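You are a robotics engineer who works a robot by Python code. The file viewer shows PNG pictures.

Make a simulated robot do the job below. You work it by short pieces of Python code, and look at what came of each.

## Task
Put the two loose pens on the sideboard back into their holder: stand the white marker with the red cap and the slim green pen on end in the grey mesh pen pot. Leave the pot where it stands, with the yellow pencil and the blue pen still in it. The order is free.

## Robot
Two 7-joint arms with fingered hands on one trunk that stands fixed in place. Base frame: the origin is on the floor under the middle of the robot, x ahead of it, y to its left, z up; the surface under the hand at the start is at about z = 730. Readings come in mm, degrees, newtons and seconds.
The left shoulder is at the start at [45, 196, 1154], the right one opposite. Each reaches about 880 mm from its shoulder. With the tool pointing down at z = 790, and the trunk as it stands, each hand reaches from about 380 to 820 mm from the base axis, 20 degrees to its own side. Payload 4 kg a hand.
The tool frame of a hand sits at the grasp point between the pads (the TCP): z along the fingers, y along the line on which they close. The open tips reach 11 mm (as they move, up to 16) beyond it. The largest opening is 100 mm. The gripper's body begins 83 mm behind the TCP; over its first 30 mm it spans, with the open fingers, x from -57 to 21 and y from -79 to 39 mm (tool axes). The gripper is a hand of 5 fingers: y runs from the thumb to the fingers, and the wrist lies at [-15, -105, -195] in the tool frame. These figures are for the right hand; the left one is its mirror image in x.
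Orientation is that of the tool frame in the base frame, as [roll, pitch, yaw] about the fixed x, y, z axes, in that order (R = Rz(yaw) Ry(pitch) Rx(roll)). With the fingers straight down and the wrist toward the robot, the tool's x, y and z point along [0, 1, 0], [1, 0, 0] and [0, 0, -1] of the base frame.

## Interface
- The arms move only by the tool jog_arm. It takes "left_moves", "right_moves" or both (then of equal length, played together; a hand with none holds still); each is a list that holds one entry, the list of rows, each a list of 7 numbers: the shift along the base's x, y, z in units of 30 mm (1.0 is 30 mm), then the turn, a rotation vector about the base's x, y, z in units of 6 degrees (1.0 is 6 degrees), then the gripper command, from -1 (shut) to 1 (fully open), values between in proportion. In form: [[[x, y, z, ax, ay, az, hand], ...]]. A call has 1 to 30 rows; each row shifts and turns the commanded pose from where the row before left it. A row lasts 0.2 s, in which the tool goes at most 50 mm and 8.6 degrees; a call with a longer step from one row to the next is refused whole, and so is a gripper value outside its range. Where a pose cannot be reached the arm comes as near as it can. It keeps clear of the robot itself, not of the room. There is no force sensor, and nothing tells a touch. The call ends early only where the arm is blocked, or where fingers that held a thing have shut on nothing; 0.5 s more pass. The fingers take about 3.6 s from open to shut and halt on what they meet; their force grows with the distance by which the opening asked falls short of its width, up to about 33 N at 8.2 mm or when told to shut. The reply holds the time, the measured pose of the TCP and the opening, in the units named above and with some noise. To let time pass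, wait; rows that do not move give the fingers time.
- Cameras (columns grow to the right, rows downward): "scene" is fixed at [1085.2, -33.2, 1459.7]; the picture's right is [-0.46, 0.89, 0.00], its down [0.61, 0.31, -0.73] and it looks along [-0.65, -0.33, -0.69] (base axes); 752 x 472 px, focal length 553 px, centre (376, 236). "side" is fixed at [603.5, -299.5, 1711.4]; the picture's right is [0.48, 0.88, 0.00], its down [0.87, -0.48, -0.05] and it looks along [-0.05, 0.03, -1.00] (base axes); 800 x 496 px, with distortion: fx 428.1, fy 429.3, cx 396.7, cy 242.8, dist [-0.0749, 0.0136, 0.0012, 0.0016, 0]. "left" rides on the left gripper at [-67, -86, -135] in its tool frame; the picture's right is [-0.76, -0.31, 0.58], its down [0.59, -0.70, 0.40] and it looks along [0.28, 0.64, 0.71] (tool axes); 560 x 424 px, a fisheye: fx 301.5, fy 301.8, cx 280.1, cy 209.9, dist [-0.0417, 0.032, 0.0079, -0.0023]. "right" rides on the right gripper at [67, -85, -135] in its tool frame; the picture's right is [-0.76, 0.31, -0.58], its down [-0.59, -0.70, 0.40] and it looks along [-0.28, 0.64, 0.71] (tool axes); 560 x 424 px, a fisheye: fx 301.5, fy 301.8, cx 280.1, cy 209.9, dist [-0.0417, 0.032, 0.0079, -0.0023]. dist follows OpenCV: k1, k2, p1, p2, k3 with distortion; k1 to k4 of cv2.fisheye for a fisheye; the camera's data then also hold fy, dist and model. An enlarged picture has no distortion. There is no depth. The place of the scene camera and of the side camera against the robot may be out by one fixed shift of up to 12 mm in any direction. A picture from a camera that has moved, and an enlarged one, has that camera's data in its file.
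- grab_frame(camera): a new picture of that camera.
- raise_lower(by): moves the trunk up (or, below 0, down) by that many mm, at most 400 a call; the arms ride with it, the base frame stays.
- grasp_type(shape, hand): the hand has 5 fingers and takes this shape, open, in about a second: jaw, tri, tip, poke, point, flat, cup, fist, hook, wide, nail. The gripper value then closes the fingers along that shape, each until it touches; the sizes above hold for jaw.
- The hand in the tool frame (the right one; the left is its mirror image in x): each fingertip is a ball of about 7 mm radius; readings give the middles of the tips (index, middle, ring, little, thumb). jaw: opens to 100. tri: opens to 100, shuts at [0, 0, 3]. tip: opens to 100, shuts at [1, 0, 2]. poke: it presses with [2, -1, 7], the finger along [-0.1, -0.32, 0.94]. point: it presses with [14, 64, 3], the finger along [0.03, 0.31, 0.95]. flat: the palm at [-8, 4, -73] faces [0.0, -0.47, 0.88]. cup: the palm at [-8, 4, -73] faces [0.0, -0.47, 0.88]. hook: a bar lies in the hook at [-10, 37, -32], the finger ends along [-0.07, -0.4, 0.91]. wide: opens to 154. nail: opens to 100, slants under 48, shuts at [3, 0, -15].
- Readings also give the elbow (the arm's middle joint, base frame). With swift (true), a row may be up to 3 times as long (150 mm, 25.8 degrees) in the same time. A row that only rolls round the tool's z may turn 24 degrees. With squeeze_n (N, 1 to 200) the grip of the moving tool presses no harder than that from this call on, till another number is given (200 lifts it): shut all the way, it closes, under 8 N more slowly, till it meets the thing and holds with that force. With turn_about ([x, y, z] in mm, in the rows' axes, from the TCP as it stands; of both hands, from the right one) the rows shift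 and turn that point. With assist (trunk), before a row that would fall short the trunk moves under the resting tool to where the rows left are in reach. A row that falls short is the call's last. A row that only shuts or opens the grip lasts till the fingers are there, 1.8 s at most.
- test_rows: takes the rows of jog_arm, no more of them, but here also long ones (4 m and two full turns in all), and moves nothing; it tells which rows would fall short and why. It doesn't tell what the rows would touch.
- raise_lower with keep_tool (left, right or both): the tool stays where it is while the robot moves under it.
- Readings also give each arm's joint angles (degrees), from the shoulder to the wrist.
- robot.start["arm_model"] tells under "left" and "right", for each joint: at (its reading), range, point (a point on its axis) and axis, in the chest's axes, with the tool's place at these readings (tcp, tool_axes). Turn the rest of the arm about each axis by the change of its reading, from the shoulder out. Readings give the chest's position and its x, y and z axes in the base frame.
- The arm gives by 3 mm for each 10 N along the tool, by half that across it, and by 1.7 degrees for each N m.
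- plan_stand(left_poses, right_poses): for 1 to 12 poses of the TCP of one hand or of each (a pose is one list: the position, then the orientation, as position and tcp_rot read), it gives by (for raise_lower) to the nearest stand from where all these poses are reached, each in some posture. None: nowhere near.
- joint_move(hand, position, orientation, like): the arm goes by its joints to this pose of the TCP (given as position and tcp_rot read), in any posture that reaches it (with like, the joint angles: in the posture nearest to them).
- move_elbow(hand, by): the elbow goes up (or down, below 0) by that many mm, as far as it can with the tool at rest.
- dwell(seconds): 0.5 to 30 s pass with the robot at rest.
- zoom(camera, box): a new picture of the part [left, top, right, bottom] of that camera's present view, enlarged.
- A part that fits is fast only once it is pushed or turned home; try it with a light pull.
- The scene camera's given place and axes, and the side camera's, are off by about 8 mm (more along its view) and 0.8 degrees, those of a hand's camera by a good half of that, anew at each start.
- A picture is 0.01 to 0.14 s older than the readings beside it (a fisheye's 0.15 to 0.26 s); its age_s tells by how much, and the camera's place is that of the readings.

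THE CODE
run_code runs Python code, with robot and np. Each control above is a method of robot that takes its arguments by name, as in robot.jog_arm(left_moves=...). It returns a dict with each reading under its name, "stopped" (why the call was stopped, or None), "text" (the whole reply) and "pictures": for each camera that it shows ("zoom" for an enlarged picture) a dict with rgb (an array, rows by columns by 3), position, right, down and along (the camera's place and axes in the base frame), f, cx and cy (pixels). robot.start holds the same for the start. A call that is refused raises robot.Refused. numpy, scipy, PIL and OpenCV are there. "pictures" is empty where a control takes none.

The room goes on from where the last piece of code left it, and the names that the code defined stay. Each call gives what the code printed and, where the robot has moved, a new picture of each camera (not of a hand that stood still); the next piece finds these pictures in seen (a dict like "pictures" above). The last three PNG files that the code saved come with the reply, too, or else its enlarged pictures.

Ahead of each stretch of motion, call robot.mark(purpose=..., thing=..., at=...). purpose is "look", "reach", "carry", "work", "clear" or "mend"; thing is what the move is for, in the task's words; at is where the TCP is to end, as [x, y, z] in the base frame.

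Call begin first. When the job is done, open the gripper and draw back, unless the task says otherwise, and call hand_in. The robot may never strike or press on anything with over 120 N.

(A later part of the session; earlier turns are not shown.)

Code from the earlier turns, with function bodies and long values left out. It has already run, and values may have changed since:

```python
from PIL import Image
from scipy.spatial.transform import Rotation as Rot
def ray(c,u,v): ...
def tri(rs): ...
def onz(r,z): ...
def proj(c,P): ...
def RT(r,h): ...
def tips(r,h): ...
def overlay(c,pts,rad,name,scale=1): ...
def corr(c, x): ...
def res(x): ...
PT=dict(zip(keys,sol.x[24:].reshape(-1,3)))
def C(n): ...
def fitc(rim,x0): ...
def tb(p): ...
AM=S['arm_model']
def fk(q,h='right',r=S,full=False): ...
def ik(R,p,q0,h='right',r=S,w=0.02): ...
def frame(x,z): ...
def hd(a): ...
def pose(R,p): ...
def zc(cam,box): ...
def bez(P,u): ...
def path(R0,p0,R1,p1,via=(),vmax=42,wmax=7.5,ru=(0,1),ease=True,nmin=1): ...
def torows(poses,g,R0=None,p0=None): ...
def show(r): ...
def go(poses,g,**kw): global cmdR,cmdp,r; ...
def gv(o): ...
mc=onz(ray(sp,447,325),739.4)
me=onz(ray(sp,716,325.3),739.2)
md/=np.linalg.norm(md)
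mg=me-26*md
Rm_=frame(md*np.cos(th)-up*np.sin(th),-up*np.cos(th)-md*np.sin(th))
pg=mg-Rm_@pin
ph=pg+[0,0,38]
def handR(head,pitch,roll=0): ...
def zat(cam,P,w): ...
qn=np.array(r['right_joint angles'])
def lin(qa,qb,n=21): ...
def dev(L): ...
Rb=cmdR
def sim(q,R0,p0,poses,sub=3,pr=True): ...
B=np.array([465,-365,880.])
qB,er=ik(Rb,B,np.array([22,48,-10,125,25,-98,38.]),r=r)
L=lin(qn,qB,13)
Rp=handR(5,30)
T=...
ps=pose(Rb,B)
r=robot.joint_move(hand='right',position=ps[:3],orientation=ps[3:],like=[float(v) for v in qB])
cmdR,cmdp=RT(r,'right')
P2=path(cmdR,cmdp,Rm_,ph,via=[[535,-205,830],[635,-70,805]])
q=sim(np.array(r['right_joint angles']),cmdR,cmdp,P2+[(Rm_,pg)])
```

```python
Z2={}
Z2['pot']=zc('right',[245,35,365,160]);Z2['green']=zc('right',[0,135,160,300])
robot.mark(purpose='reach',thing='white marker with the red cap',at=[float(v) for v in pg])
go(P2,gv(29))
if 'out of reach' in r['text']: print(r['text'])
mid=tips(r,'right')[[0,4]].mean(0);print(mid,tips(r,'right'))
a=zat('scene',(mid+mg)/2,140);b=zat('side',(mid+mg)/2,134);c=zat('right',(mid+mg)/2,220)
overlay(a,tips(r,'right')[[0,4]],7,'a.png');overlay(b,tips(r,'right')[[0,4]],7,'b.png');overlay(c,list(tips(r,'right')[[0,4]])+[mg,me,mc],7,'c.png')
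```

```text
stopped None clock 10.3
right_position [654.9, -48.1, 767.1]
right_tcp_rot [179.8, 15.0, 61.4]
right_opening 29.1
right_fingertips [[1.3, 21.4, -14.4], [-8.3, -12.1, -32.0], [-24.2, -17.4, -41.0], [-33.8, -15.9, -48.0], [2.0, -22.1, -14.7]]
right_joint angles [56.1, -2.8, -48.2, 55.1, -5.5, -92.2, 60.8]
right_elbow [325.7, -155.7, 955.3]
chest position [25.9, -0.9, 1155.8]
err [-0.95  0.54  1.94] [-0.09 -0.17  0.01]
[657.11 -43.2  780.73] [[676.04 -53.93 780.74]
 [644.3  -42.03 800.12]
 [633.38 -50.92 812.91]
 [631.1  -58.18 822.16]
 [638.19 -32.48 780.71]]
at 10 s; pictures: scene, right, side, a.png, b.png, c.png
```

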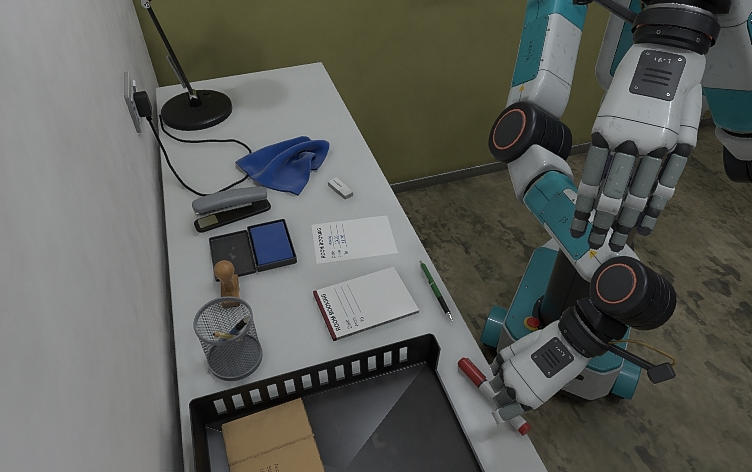

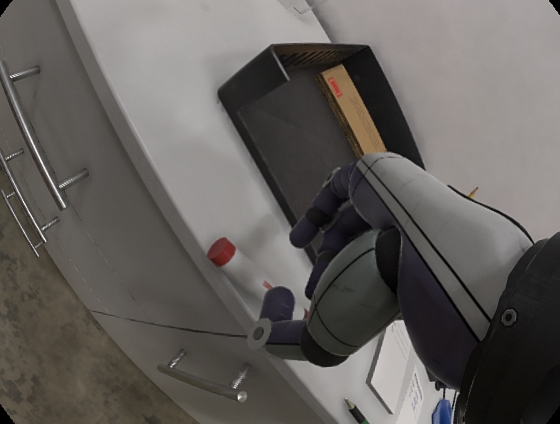

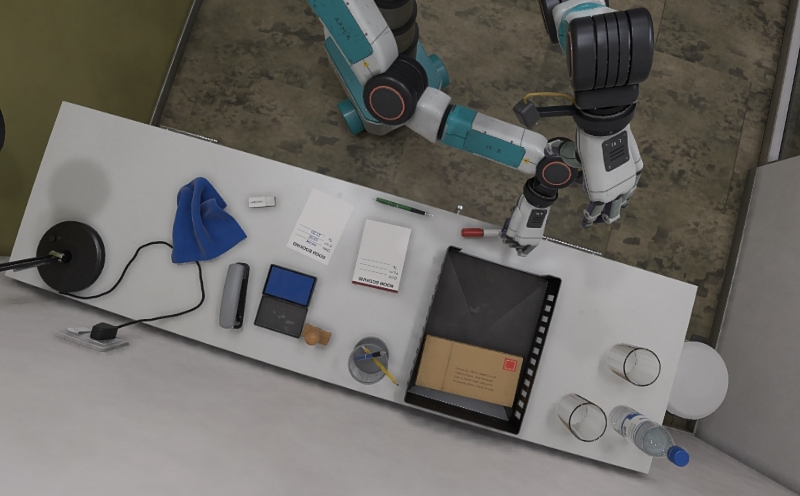

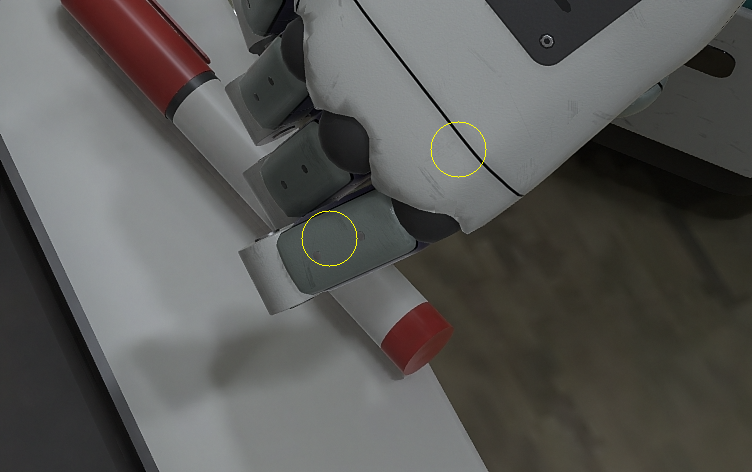

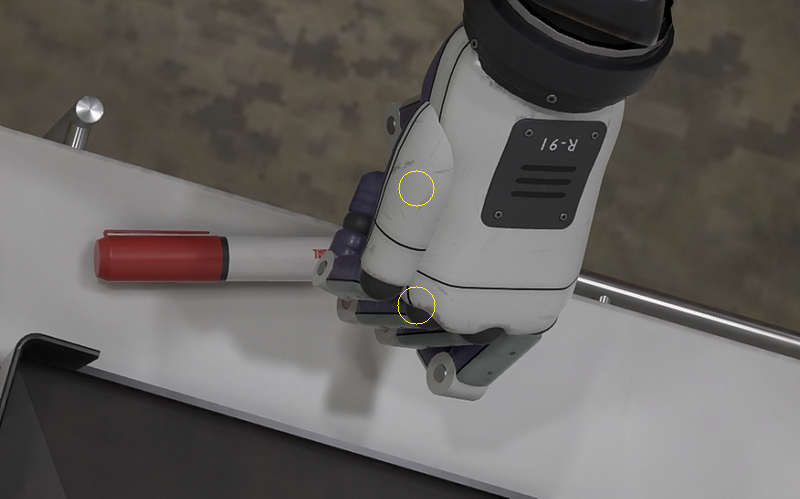

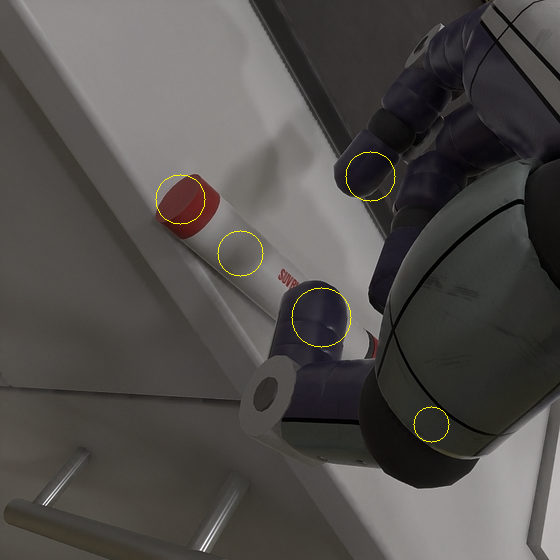

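```python
d=mg+[0,0,0.3]-mid;print(d)
go(path(cmdR,cmdp,cmdR,cmdp+d,vmax=14),gv(29))
mid=tips(r,'right')[[0,4]].mean(0);print(mid,tips(r,'right'))
a=zat('scene',mid,126);c=zat('right',mid,140)
overlay(a,tips(r,'right')[[0,4]],7,'a.png');overlay(c,list(tips(r,'right')[[0,4]])+[me],7,'c.png')
```

```text
[  1.27  -0.78 -41.23]
stopped None clock 11.6
right_position [657.1, -49.0, 726.7]
right_tcp_rot [179.7, 14.9, 61.4]
right_opening 29.2
right_fingertips [[1.3, 21.4, -14.4], [-8.3, -12.1, -32.0], [-24.2, -17.4, -41.0], [-33.8, -15.9, -48.0], [2.0, -22.1, -14.7]]
right_joint angles [59.1, -1.8, -60.1, 47.5, 4.3, -85.5, 68.5]
right_elbow [333.1, -160.0, 966.3]
chest position [25.5, -1.0, 1155.9]
err [-0.01  0.42  2.77] [-0.05 -0.3   0.03]
[659.28 -44.11 740.33] [[678.21 -54.83 740.39]
 [646.42 -42.96 759.7 ]
 [635.48 -51.87 772.46]
 [633.18 -59.13 781.7 ]
 [640.35 -33.39 740.28]]
at 12 s; pictures: scene, right, side, a.png, c.png
```

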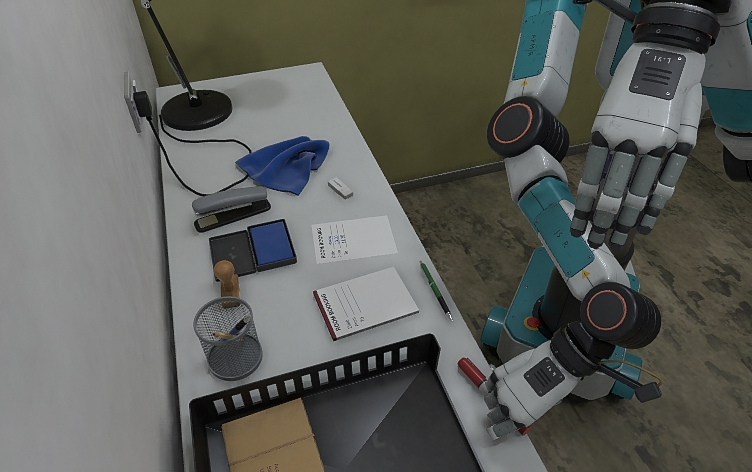

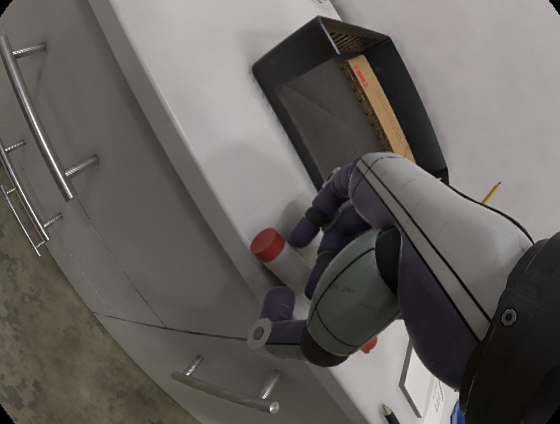

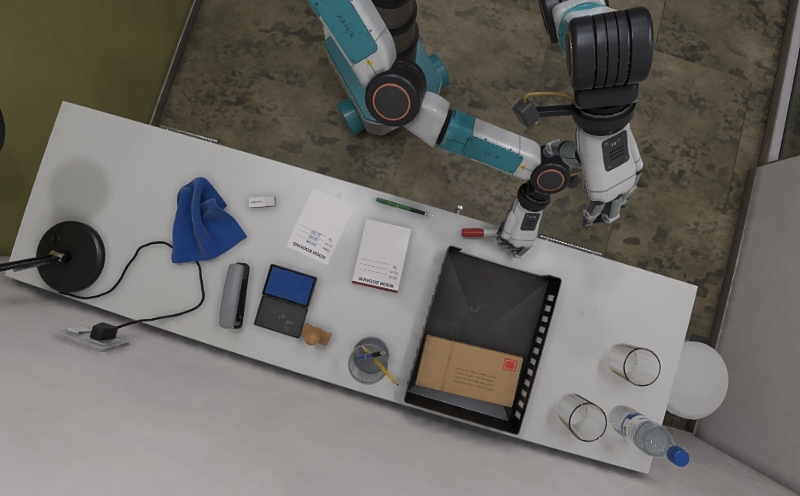

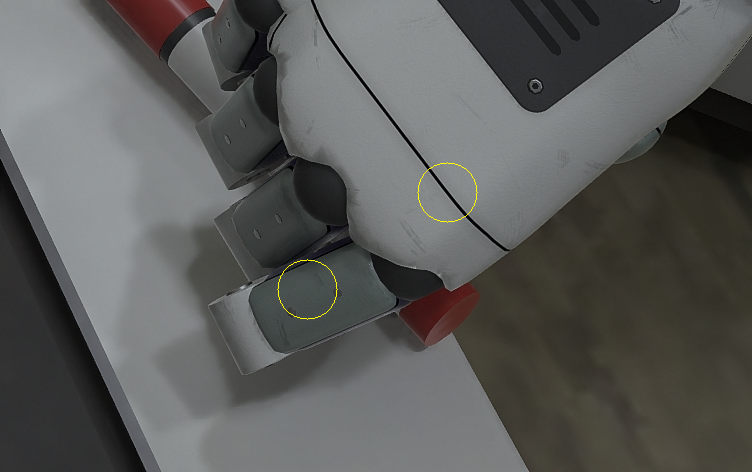

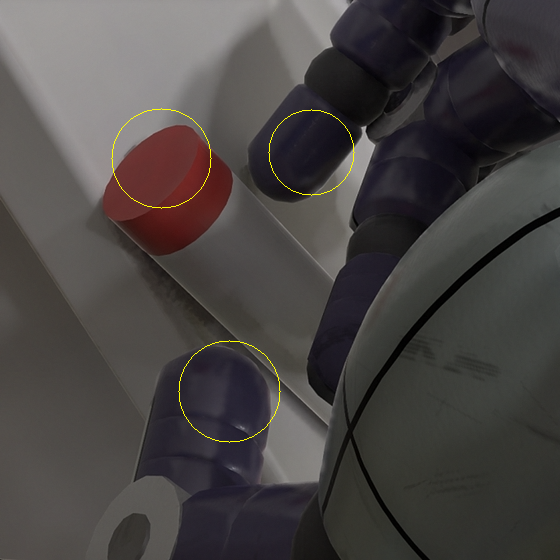

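```python
p1=cmdp+[-0.5,0.2,-1.0]
go([(cmdR,p1),(cmdR,p1),(cmdR,p1)],[gv(29),-1,-1],squeeze_n=7.5)
print(r['text'])
mid=tips(r,'right')[[0,4]].mean(0);print(mid,tips(r,'right'))
a=zat('scene',mid,126);c=zat('right',mid,140)
overlay(a,tips(r,'right')[[0,4]],7,'a.png');overlay(c,list(tips(r,'right')[[0,4]])+[me],7,'c.png')
```

```text
stopped None clock 13.6
right_position [656.9, -47.6, 725.1]
right_tcp_rot [179.9, 14.8, 61.4]
right_opening 11.3
right_fingertips [[3.4, 12.9, -15.9], [-7.6, -16.5, -41.5], [-22.3, -19.2, -49.0], [-30.9, -18.0, -58.8], [3.1, -13.7, -14.5]]
right_joint angles [58.9, -1.8, -60.0, 47.8, 4.2, -85.6, 68.6]
right_elbow [330.1, -157.8, 965.1]
chest position [25.7, -1.0, 1155.8]
err [0.29 1.62 2.17] [ 0.13 -0.18 -0.02]
clock: 13.6
left_position: [624.4, -36.0, 1110.2]
left_tcp_rot: [180.0, 0.1, 90.0]
left_opening: 99.9
left_shape: jaw
left_fingertips: [[-6.2, 54.2, -0.2], [10.3, 56.3, 4.0], [28.6, 58.2, 0.2], [43.2, 53.5, -21.0], [0.1, -58.6, 2.6]]
left_joint angles: [76.0, -7.5, -29.0, 81.0, 11.2, -114.1, 32.8]
left_elbow: [374.5, 135.6, 1068.4]
right_position: [656.9, -47.6, 725.1]
right_tcp_rot: [179.9, 14.8, 61.4]
right_opening: 11.3
right_shape: nail
right_fingertips: [[3.4, 12.9, -15.9], [-7.6, -16.5, -41.5], [-22.3, -19.2, -49.0], [-30.9, -18.0, -58.8], [3.1, -13.7, -14.5]]
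right_joint angles: [58.9, -1.8, -60.0, 47.8, 4.2, -85.6, 68.6]
right_elbow: [330.1, -157.8, 965.1]
right joints allow a turn about the tool's z of: [20.0, -100.0]
trunk travel left (down, up): [-353.0, 394.0]
chest position: [25.7, -1.0, 1155.8]
chest axes: [[0.9964, 0.0001, -0.0847], [-0.0001, 1.0, 0.0], [0.0847, 0.0, 0.9964]]
[659.89 -41.23 738.96] [[671.72 -47.3  739.63]
 [643.9  -36.82 767.14]
 [635.63 -46.32 778.14]
 [633.89 -51.98 789.81]
 [648.05 -35.15 738.3 ]]
at 14 s; pictures: scene, right, side, a.png, c.png
```

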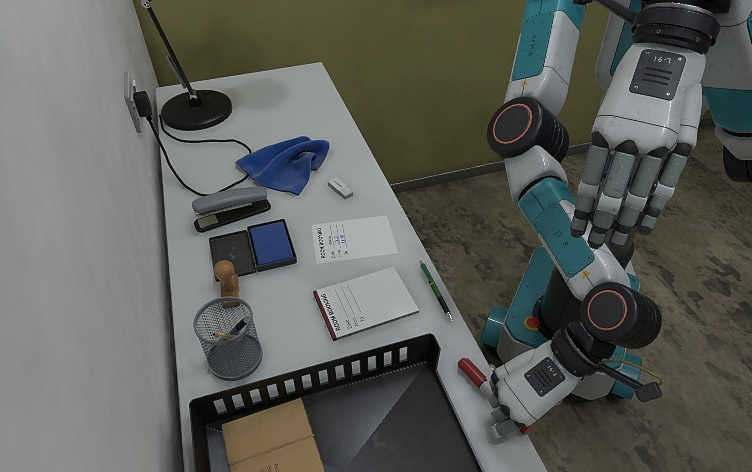

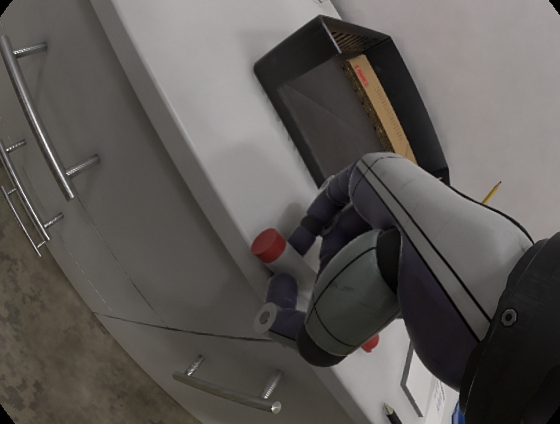

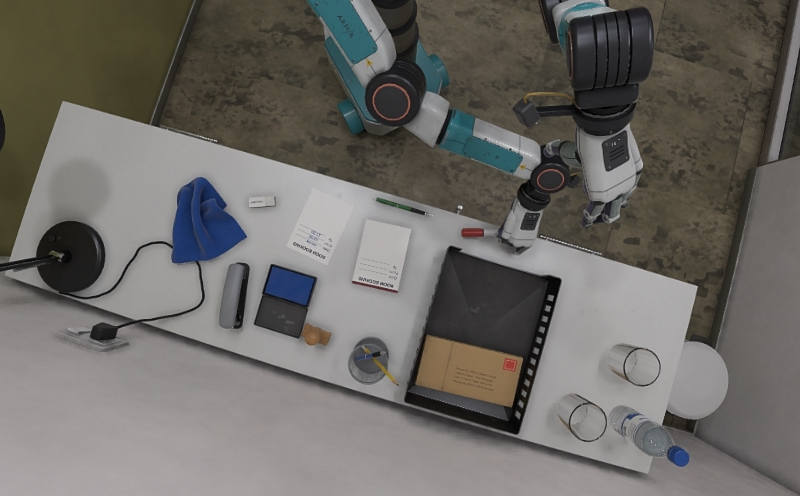

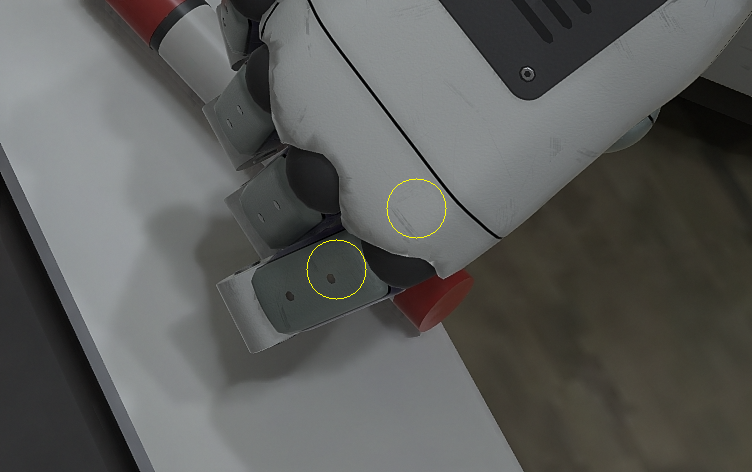

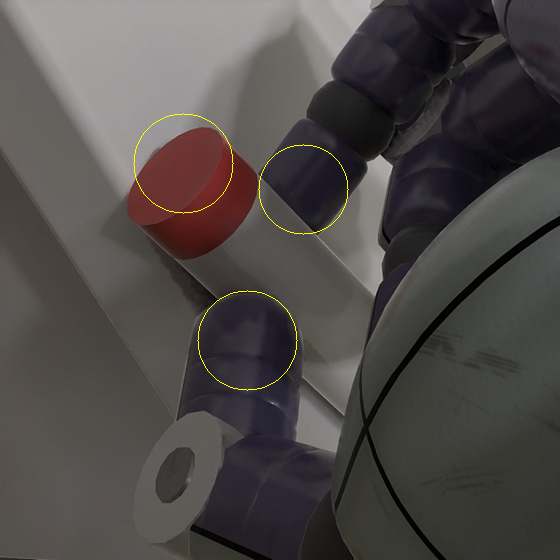

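```python
robot.mark(purpose='carry',thing='white marker with the red cap',at=[795,-462,860])
go([(cmdR,cmdp+[0,0,z]) for z in(6,14,22)],-1)
mid=tips(r,'right')[[0,4]].mean(0);print(mid)
a=zat('scene',mid-40*md,150);b=zat('side',mid-40*md,134);c=zat('right',mid-20*md,220)
for n_,im in zip('abc',(a,b,c)): Image.fromarray(im['rgb']).save(n_+'.png')
```

```text
stopped None clock 14.7
right_position [657.2, -47.6, 746.8]
right_tcp_rot [179.9, 14.9, 61.4]
right_opening 12.3
right_fingertips [[5.4, 13.0, -13.3], [-8.0, -14.7, -43.3], [-22.3, -19.9, -50.9], [-31.2, -16.9, -57.5], [2.1, -15.3, -16.2]]
right_joint angles [59.5, -0.5, -59.2, 51.9, 4.6, -89.0, 67.4]
right_elbow [334.7, -168.0, 968.2]
chest position [25.9, -0.9, 1155.8]
err [0.59 1.62 1.87] [ 0.04 -0.13 -0.02]
[659.72 -40.53 760.09]
at 15 s; pictures: scene, right, side, a.png, b.png, c.png
```

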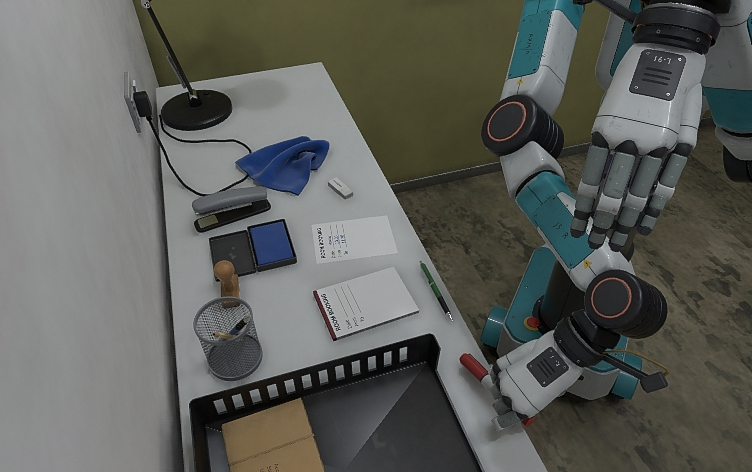

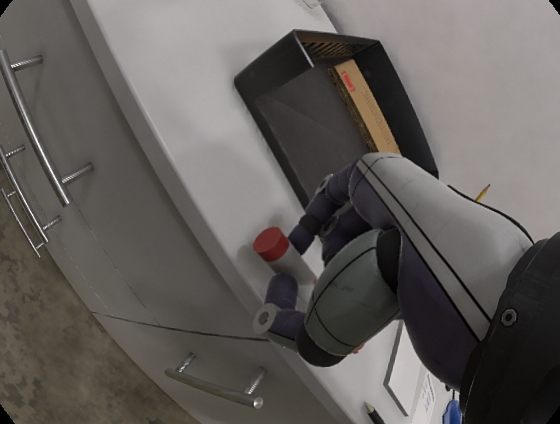

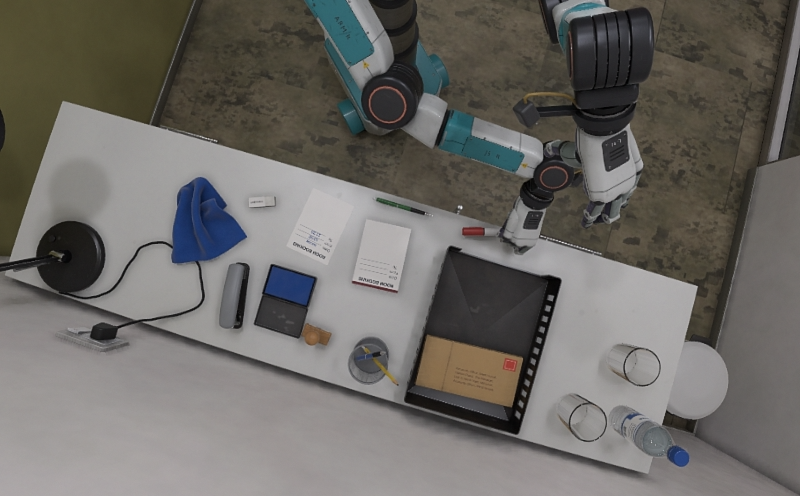

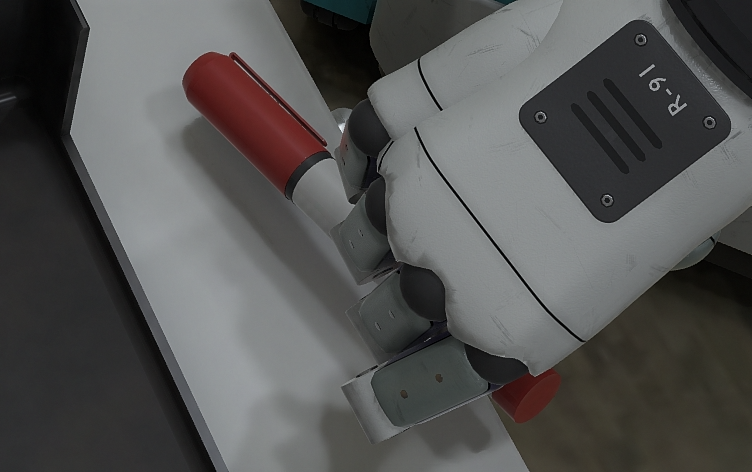

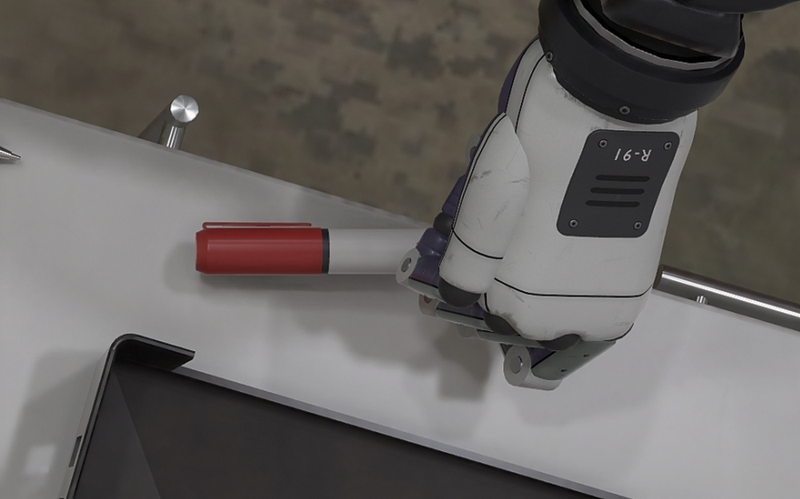

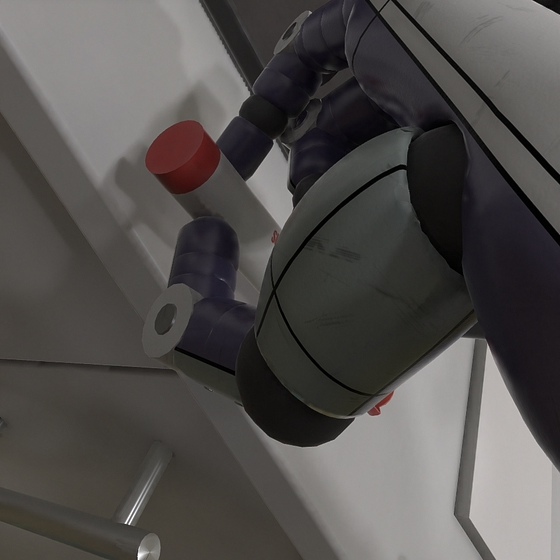

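```python
pc,e1=tri([ray(a,199,68),ray(b,196,251)]);pe,e2=tri([ray(a,540,401),ray(c,175,147)]);pr_,e3=tri([ray(a,309,178),ray(b,325,251)])
print(pc,e1,pe,e2,pr_,e3,np.linalg.norm(pc-pe))
Rt,pt=RT(r,'right');print('tool',Rt.T@(pc-pt),Rt.T@(pe-pt))
import time
def redc(im,box):
    x=im['rgb'][box[1]:box[3],box[0]:box[2]].astype(float);m=(x[...,0]>1.6*x[...,1])&(x[...,0]>45)
    v,u=np.nonzero(m);return np.array([u.mean()+box[0],v.mean()+box[1],m.sum()])
print(redc(a,[150,30,350,220]))
a2=zat('scene',mid-40*md,150);print(redc(a2,[150,30,350,220]),robot.grab_frame(camera='scene').get('clock'))
```

```text
[ 603.5  -140.91  749.9 ] [np.float64(0.1676136372152988), np.float64(0.16761363721517406)] [668.83 -22.55 761.77] [np.float64(0.046346497856361336), np.float64(0.046346497856300795)] [626.87 -99.09 754.06] [np.float64(0.47349768786250224), np.float64(0.4734976878624448)] 135.7121260952408
tool [-104.81   -2.52   24.67] [ 22.78  -1.75 -21.55]
[ 250.06  115.93 8981.  ]
[ 250.05  115.86 8983.  ] None
at 15 s; pictures: 087_zoom.png
```

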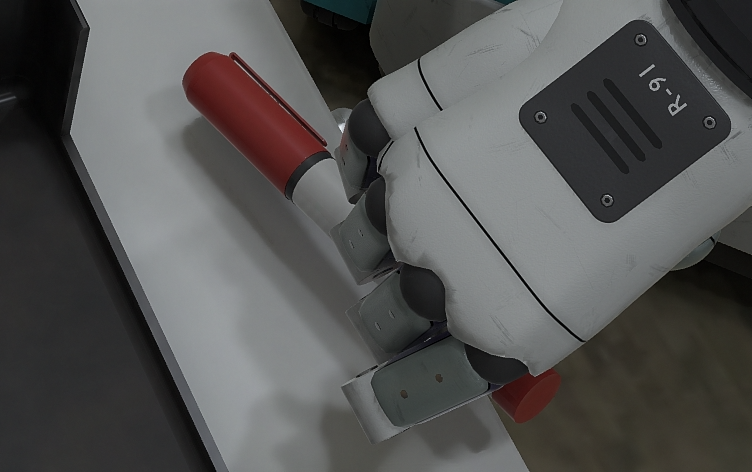

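```python
mcap_t=Rt.T@(pc-pt);mend_t=Rt.T@(pe-pt);ax_t=(mend_t-mcap_t)/np.linalg.norm(mend_t-mcap_t)
pot=np.array([748.4,-452.4,0])
Image.fromarray(Z2['pot']['rgb']).save('a.png')
print('blue bottom',onz(ray(C('side_pot'),303,257),737)-pot,'rim inner',[np.linalg.norm((onz(ray(C('side_pot'),u,v),826)-pot)[:2]) for u,v in[(270,285),(483,285),(376,176),(376,394)]])
def align(R,a_t,a_w):
    a=R@a_t;v=np.cross(a,a_w);s=np.linalg.norm(v)
    return Rot.from_rotvec(v/s*np.arctan2(s,a@a_w)).as_matrix()@R
def unit(v): v=np.array(v,float);return v/np.linalg.norm(v)
aw=unit([10,-6,92])
Rp=align(handR(5,25),ax_t,aw)
capH=pot+[17,-12,848]
pH=capH-Rp@mcap_t
P3=path(cmdR,cmdp,Rp,pH,via=[[645,-65,830],[600,-250,950],[690,-485,1000]],vmax=34,wmax=6,ru=(0.08,0.8))
print(len(P3),pH)
for R,p in P3:
    cp=R@mcap_t+p;print(p.round(0),'cap',cp.round(0),tb(cp)[:2].round(0),(cp-pot)[:2].round(0))
print(robot.test_rows(right_moves=[torows(P3+[(Rp,pH-aw*105)],-1)])['text'])
q=sim(np.array(r['right_joint angles']),cmdR,cmdp,P3+[(Rp,pH-aw*105)])
```

```text
blue bottom [ -8.12 -34.99 737.  ] rim inner [np.float64(37.26459121708957), np.float64(37.674949746460975), np.float64(37.7368389500245), np.float64(37.86896163029284)]
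22 [ 789.48 -472.13  952.7 ]
[655. -53. 757.] cap [ 601. -146.  761.] [247.  41.] [-147.  306.]
[651. -63. 777.] cap [ 596. -156.  779.] [237.  44.] [-152.  297.]
[648. -75. 794.] cap [ 589. -164.  786.] [226.  45.] [-160.  288.]
[645. -90. 810.] cap [ 582. -176.  794.] [213.  48.] [-166.  277.]
[ 643. -108.  826.] cap [ 577. -189.  801.] [200.  54.] [-172.  264.]
[ 641. -128.  843.] cap [ 573. -204.  809.] [187.  61.] [-175.  249.]
[ 640. -150.  858.] cap [ 571. -221.  816.] [173.  72.] [-177.  232.]
[ 640. -174.  874.] cap [ 571. -239.  823.] [160.  84.] [-178.  214.]
[ 641. -200.  888.] cap [ 572. -258.  830.] [148.  99.] [-176.  195.]
[ 644. -226.  902.] cap [ 576. -277.  836.] [137. 116.] [-172.  175.]
[ 647. -253.  915.] cap [ 582. -298.  842.] [127. 134.] [-166.  155.]
[ 652. -281.  927.] cap [ 591. -318.  847.] [118. 155.] [-158.  134.]
[ 659. -308.  938.] cap [ 601. -338.  851.] [112. 176.] [-147.  114.]
[ 667. -335.  947.] cap [ 614. -357.  855.] [107. 199.] [-134.   95.]
[ 676. -361.  954.] cap [ 629. -376.  859.] [104. 223.] [-119.   77.]
[ 687. -385.  961.] cap [ 646. -393.  861.] [104. 247.] [-102.   59.]
[ 699. -407.  965.] cap [ 665. -408.  863.] [107. 271.] [-83.  44.]
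[ 712. -427.  968.] cap [ 686. -421.  863.] [112. 295.] [-63.  31.]
[ 732. -450.  968.] cap [ 708. -442.  864.] [113. 325.] [-40.  10.]
[ 759. -468.  964.] cap [ 735. -460.  859.] [119. 357.] [-13.  -8.]
[ 779. -472.  957.] cap [ 755. -465.  852.] [130. 375.] [  7. -12.]
[ 789. -472.  953.] cap [ 765. -464.  848.] [138. 382.] [ 17. -12.]
every row is in reach
right fingertips at the last pose, as now bent (base frame): [[767.0, -479.0, 859.0], [734.0, -454.0, 863.0], [720.0, -450.0, 853.0], [710.0, -453.0, 848.0], [763.0, -451.0, 861.0]]
[655. -53. 757.] [ 60.   1. -59.  54.   5. -91.  67.] 0.0 dq 2.0 elb [ 335. -174.  970.] wr [579.  29. 950.]
[651. -63. 777.] [ 59.   4. -58.  61.   5. -95.  67.] 0.0 dq 7.0 elb [ 335. -193.  968.] wr [574.  17. 969.]
[648. -75. 794.] [ 58.   7. -56.  69.   4. -97.  71.] 0.0 dq 8.0 elb [ 329. -216.  960.] wr [561.   0. 984.]
[645. -90. 810.] [ 56.  11. -54.  76.   4. -98.  75.] 0.0 dq 7.0 elb [ 322. -238.  953.] wr [549. -20. 997.]
[ 643. -108.  826.] [ 54.  15. -52.  83.   3. -99.  78.] 0.0 dq 6.0 elb [ 314. -260.  948.] wr [ 537.  -41. 1010.]
[ 641. -128.  843.] [  52.   18.  -49.   89.    2. -100.   81.] 0.0 dq 6.0 elb [ 305. -280.  944.] wr [ 526.  -65. 1021.]
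[ 640. -150.  858.] [ 51.  21. -46.  93.   1. -99.  85.] 0.0 dq 5.0 elb [ 295. -300.  941.] wr [ 515.  -89. 1032.]
[ 640. -174.  874.] [ 49.  24. -43.  97.   1. -99.  88.] 0.0 dq 4.0 elb [ 284. -319.  938.] wr [ 506. -115. 1041.]
[ 641. -200.  888.] [ 47.  27. -40. 101.   1. -97.  91.] 0.0 dq 3.0 elb [ 273. -336.  937.] wr [ 499. -142. 1049.]
[ 644. -226.  902.] [ 45.  30. -37. 103.   1. -95.  94.] 0.0 dq 3.0 elb [ 262. -352.  936.] wr [ 493. -169. 1055.]
[ 647. -253.  915.] [ 43.  32. -33. 104.   1. -92.  97.] 0.0 dq 4.0 elb [ 251. -367.  936.] wr [ 489. -195. 1060.]
[ 652. -281.  927.] [ 42.  34. -30. 105.   1. -89. 100.] 0.0 dq 4.0 elb [ 241. -378.  937.] wr [ 487. -221. 1063.]
[ 659. -308.  938.] [ 40.  36. -26. 104.   1. -86. 103.] 0.0 dq 3.0 elb [ 233. -388.  937.] wr [ 488. -246. 1065.]
[ 667. -335.  947.] [ 39.  37. -23. 103.   1. -82. 106.] 0.0 dq 4.0 elb [ 226. -394.  937.] wr [ 490. -270. 1065.]
[ 676. -361.  954.] [ 38.  37. -20. 101.  -0. -78. 110.] 0.0 dq 4.0 elb [ 222. -397.  937.] wr [ 495. -292. 1063.]
[ 687. -385.  961.] [ 38.  37. -18.  98.  -1. -74. 114.] 0.0 dq 4.0 elb [ 221. -397.  936.] wr [ 502. -312. 1060.]
[ 699. -407.  965.] [ 38.  36. -16.  94.  -3. -70. 117.] 0.0 dq 4.0 elb [ 224. -394.  935.] wr [ 511. -330. 1055.]
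[ 712. -427.  968.] [ 39.  35. -14.  90.  -5. -66. 121.] 0.0 dq 4.0 elb [ 229. -388.  934.] wr [ 523. -344. 1048.]
[ 732. -450.  968.] [ 42.  35. -14.  83.  -5. -61. 121.] 0.0 dq 7.0 elb [ 242. -386.  944.] wr [ 542. -365. 1047.]
[ 759. -468.  964.] [ 47.  33. -15.  73.  -5. -56. 120.] 0.0 dq 10.0 elb [ 263. -379.  958.] wr [ 570. -383. 1042.]
[ 779. -472.  957.] [ 51.  31. -16.  65.  -6. -51. 120.] 0.0 dq 8.0 elb [ 279. -369.  969.] wr [ 590. -387. 1035.]
[ 789. -472.  953.] [ 53.  30. -17.  61.  -7. -49. 120.] 0.0 dq 4.0 elb [ 288. -362.  974.] wr [ 600. -387. 1031.]
[ 778. -465.  849.] [ 46.  27. -16.  54. -17. -39. 131.] 0.0 dq 11.0 elb [ 273. -344.  941.] wr [ 589. -380.  927.]
at 15 s; pictures: scene, side, a.png
```

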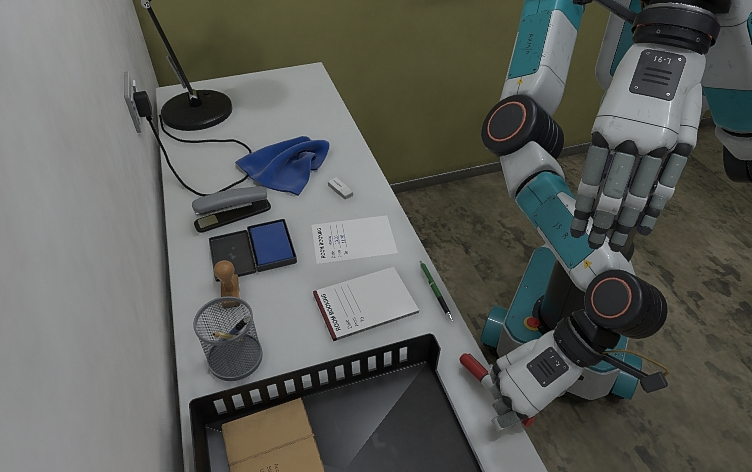

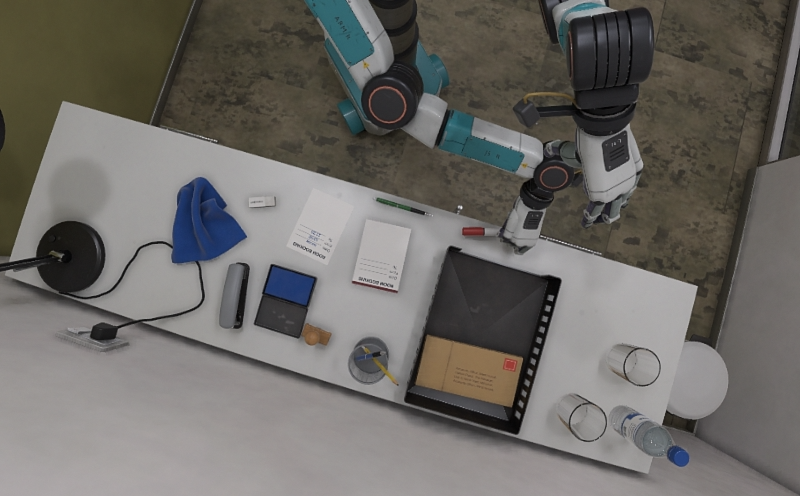

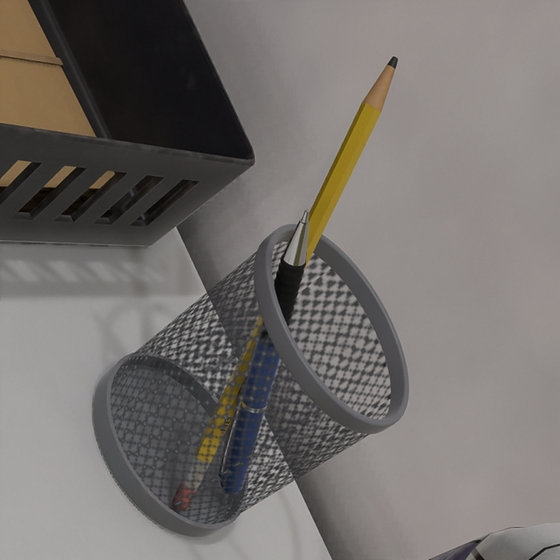

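```python
LT=tips(r,'left')
dm=min(np.linalg.norm(LT-(R@np.array(t_)+p),axis=1).min() for R,p in P3 for t_ in([67,-85,-135],[-15,-105,-195]));print(dm)
assert dm>70
robot.mark(purpose='carry',thing='white marker with the red cap',at=[782,-469,850])
go(P3,-1)
if 'out of reach' in r['text']: print(r['text'])
Rt,pt=RT(r,'right');cp=Rt@mcap_t+pt;ep=Rt@mend_t+pt;print(cp,ep)
a=zat('scene',cp+[0,0,30],230);b=zat('side',cp+[0,0,30],150);c=zat('left',cp+[0,0,30],130)
for n_,im in zip('abc',(a,b,c)): overlay(im,[cp,ep],9,n_+'.png')
```

```text
99.37991860242558
stopped stopped in row 11 (right hand): the held thing left the tool; the commanded pose is now the measured one clock 17.1
right_position [642.8, -233.8, 907.4]
right_tcp_rot [170.6, -26.5, 35.4]
right_opening 0.2
right_fingertips [[5.8, 5.1, -16.6], [-8.7, -12.6, -32.4], [-24.7, -17.2, -41.0], [-33.4, -16.0, -49.1], [3.3, -7.7, -15.2]]
right_joint angles [44.8, 31.1, -35.9, 103.7, 1.3, -94.4, 95.0]
right_elbow [257.5, -356.3, 938.3]
chest position [25.3, 0.1, 1155.3]
err [-146.68  238.33  -45.3 ] [-22.97  32.24  24.01]
clock: 17.1
left_position: [624.6, -36.1, 1110.1]
left_tcp_rot: [180.0, 0.1, 90.0]
left_opening: 99.9
left_shape: jaw
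left_fingertips: [[-6.2, 54.2, -0.2], [10.3, 56.3, 4.0], [28.6, 58.2, 0.2], [43.2, 53.5, -21.0], [0.1, -58.6, 2.6]]
left_joint angles: [76.0, -7.5, -28.9, 80.9, 11.2, -114.1, 32.8]
left_elbow: [374.5, 135.6, 1068.4]
right_position: [642.8, -233.8, 907.4]
right_tcp_rot: [170.6, -26.5, 35.4]
right_opening: 0.2
right_shape: nail
right_fingertips: [[5.8, 5.1, -16.6], [-8.7, -12.6, -32.4], [-24.7, -17.2, -41.0], [-33.4, -16.0, -49.1], [3.3, -7.7, -15.2]]
right_joint angles: [44.8, 31.1, -35.9, 103.7, 1.3, -94.4, 95.0]
right_elbow: [257.5, -356.3, 938.3]
right joints allow a turn about the tool's z of: [40.0, -90.0]
trunk travel left (down, up): [-353.0, 394.0]
chest position: [25.3, 0.1, 1155.3]
chest axes: [[0.9964, 0.0001, -0.085], [-0.0001, 1.0, 0.0001], [0.085, -0.0001, 0.9964]]
stopped in row 11 (right hand): the held thing left the tool; the commanded pose is now the measured one
[ 576.23 -282.99  838.48] [ 648.75 -223.14  936.34]
at 17 s; pictures: scene, right, side, a.png, b.png, c.png
```

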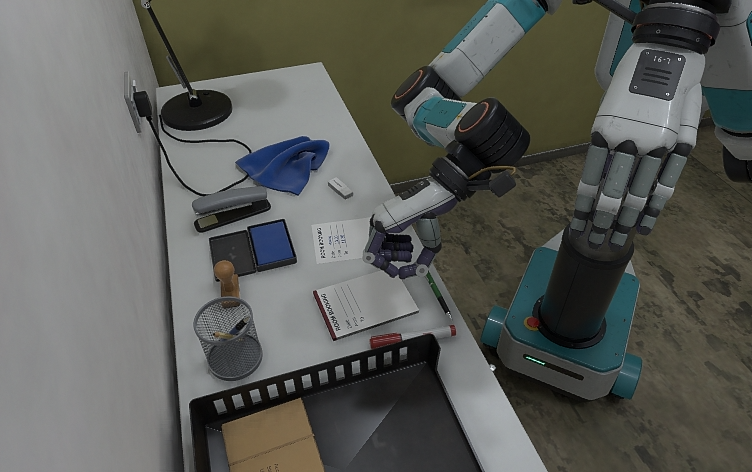

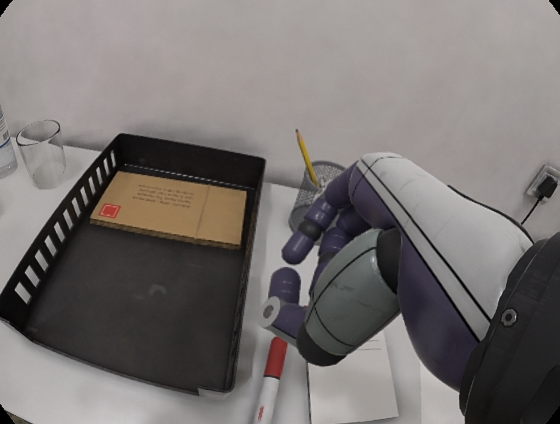

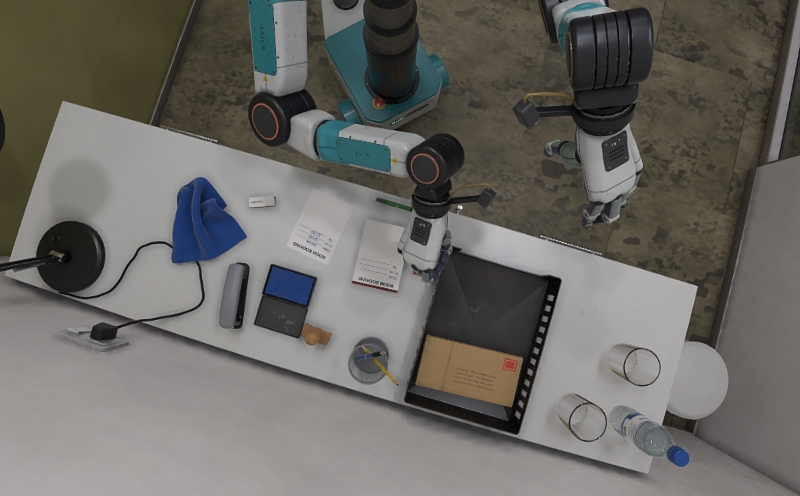

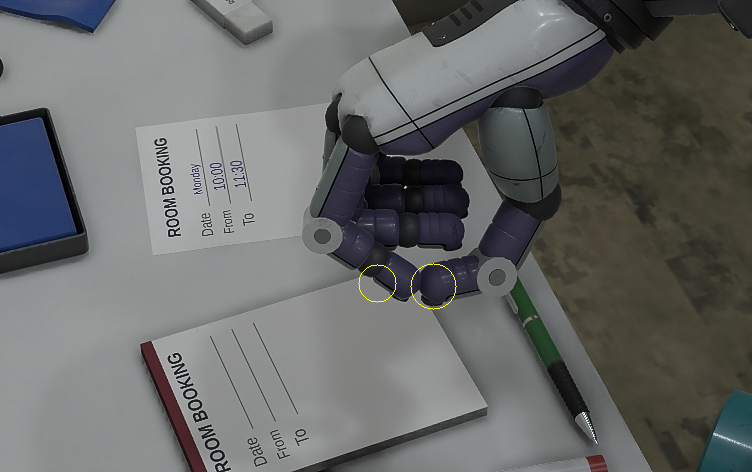

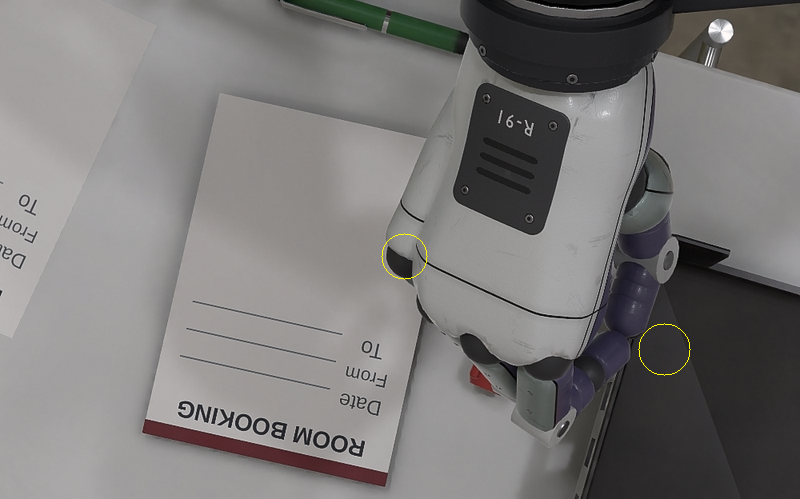

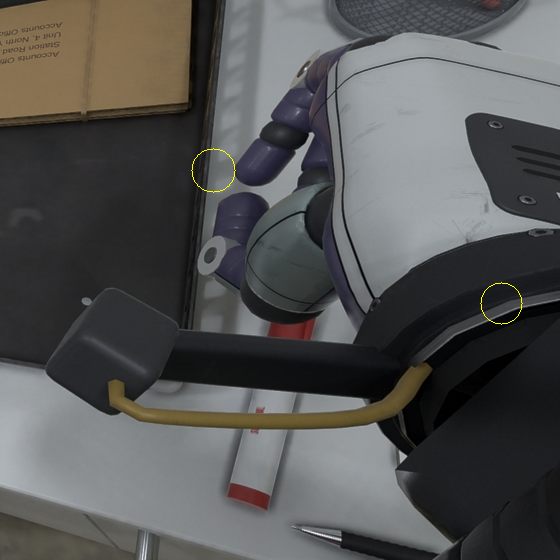

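```python
cmdR,cmdp=RT(r,'right')
time.sleep(1)
a=zc('scene',[345,255,505,355]);b=zc('left',[440,235,560,355]);c=zc('right',[200,290,335,424])
for n_,im in zip('abc',(a,b,c)): Image.fromarray(im['rgb']).save(n_+'.png')
```

```text
at 17 s; pictures: a.png, b.png, c.png
```

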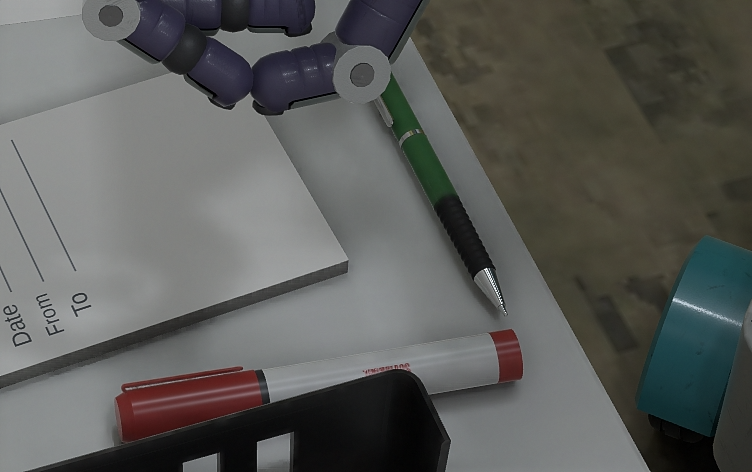

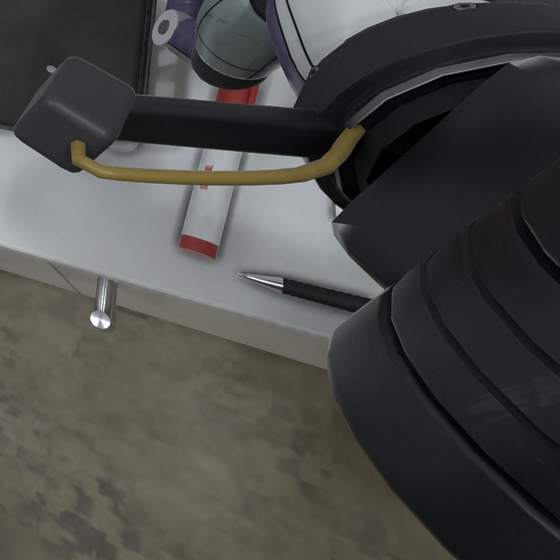

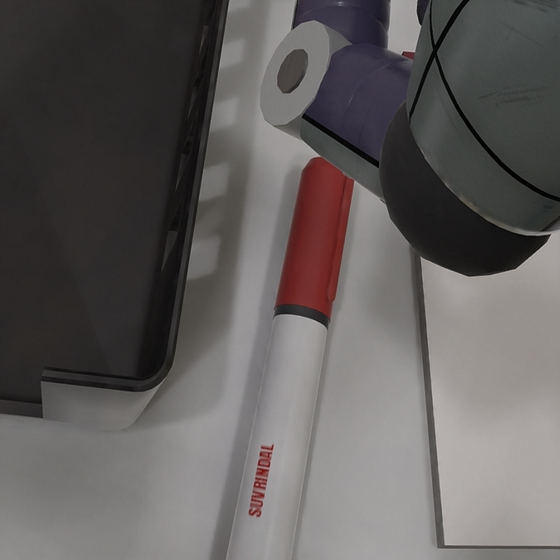

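```python
for nm,l in {'cap':[(a,117,418),(c,325,166)],'ring':[(a,264,392),(c,302,314)],'end':[(a,516,354),(b,198,251)]}.items():
    for im,u,v in l:
        p=onz(ray(im,u,v),739.2);print(nm,p,tb(p))
print('gtip',onz(ray(a,506,316),735.7),onz(ray(b,237,273),735.7))
print('pad',tb(onz(ray(c,446,545),737.5)),tb(PT['pad_c1']))
d=zc('scene',[355,215,455,290]);Image.fromarray(d['rgb']).save('d.png')
Rt,pt=RT(r,'right')
def ontool(im,u,v,x):
    o,dd=ray(im,u,v);o=Rt.T@(o-pt);dd=Rt.T@dd;return o+dd*(x-o[0])/dd[0]
print(Rt.T@ray(d,376,236)[1])
```

```text
cap [ 638.42 -278.28  739.2 ] [180.01 160.3  739.2 ]
cap [ 643.32 -280.57  739.2 ] [181.84 165.38 739.2 ]
ring [ 607.52 -239.65  739.2 ] [185.58 111.14 739.2 ]
ring [ 614.01 -244.17  739.2 ] [186.96 118.93 739.2 ]
end [ 555.9  -170.97  739.2 ] [197.84  26.1  739.2 ]
end [ 558.36 -172.81  739.2 ] [198.26  29.14 739.2 ]
gtip [ 539.98 -180.42  735.7 ] [ 541.37 -180.49  735.7 ]
pad [142.67  67.72 737.5 ] [141.94  64.13 737.55]
[-0.93 -0.2   0.3 ]
at 17 s; pictures: d.png
```

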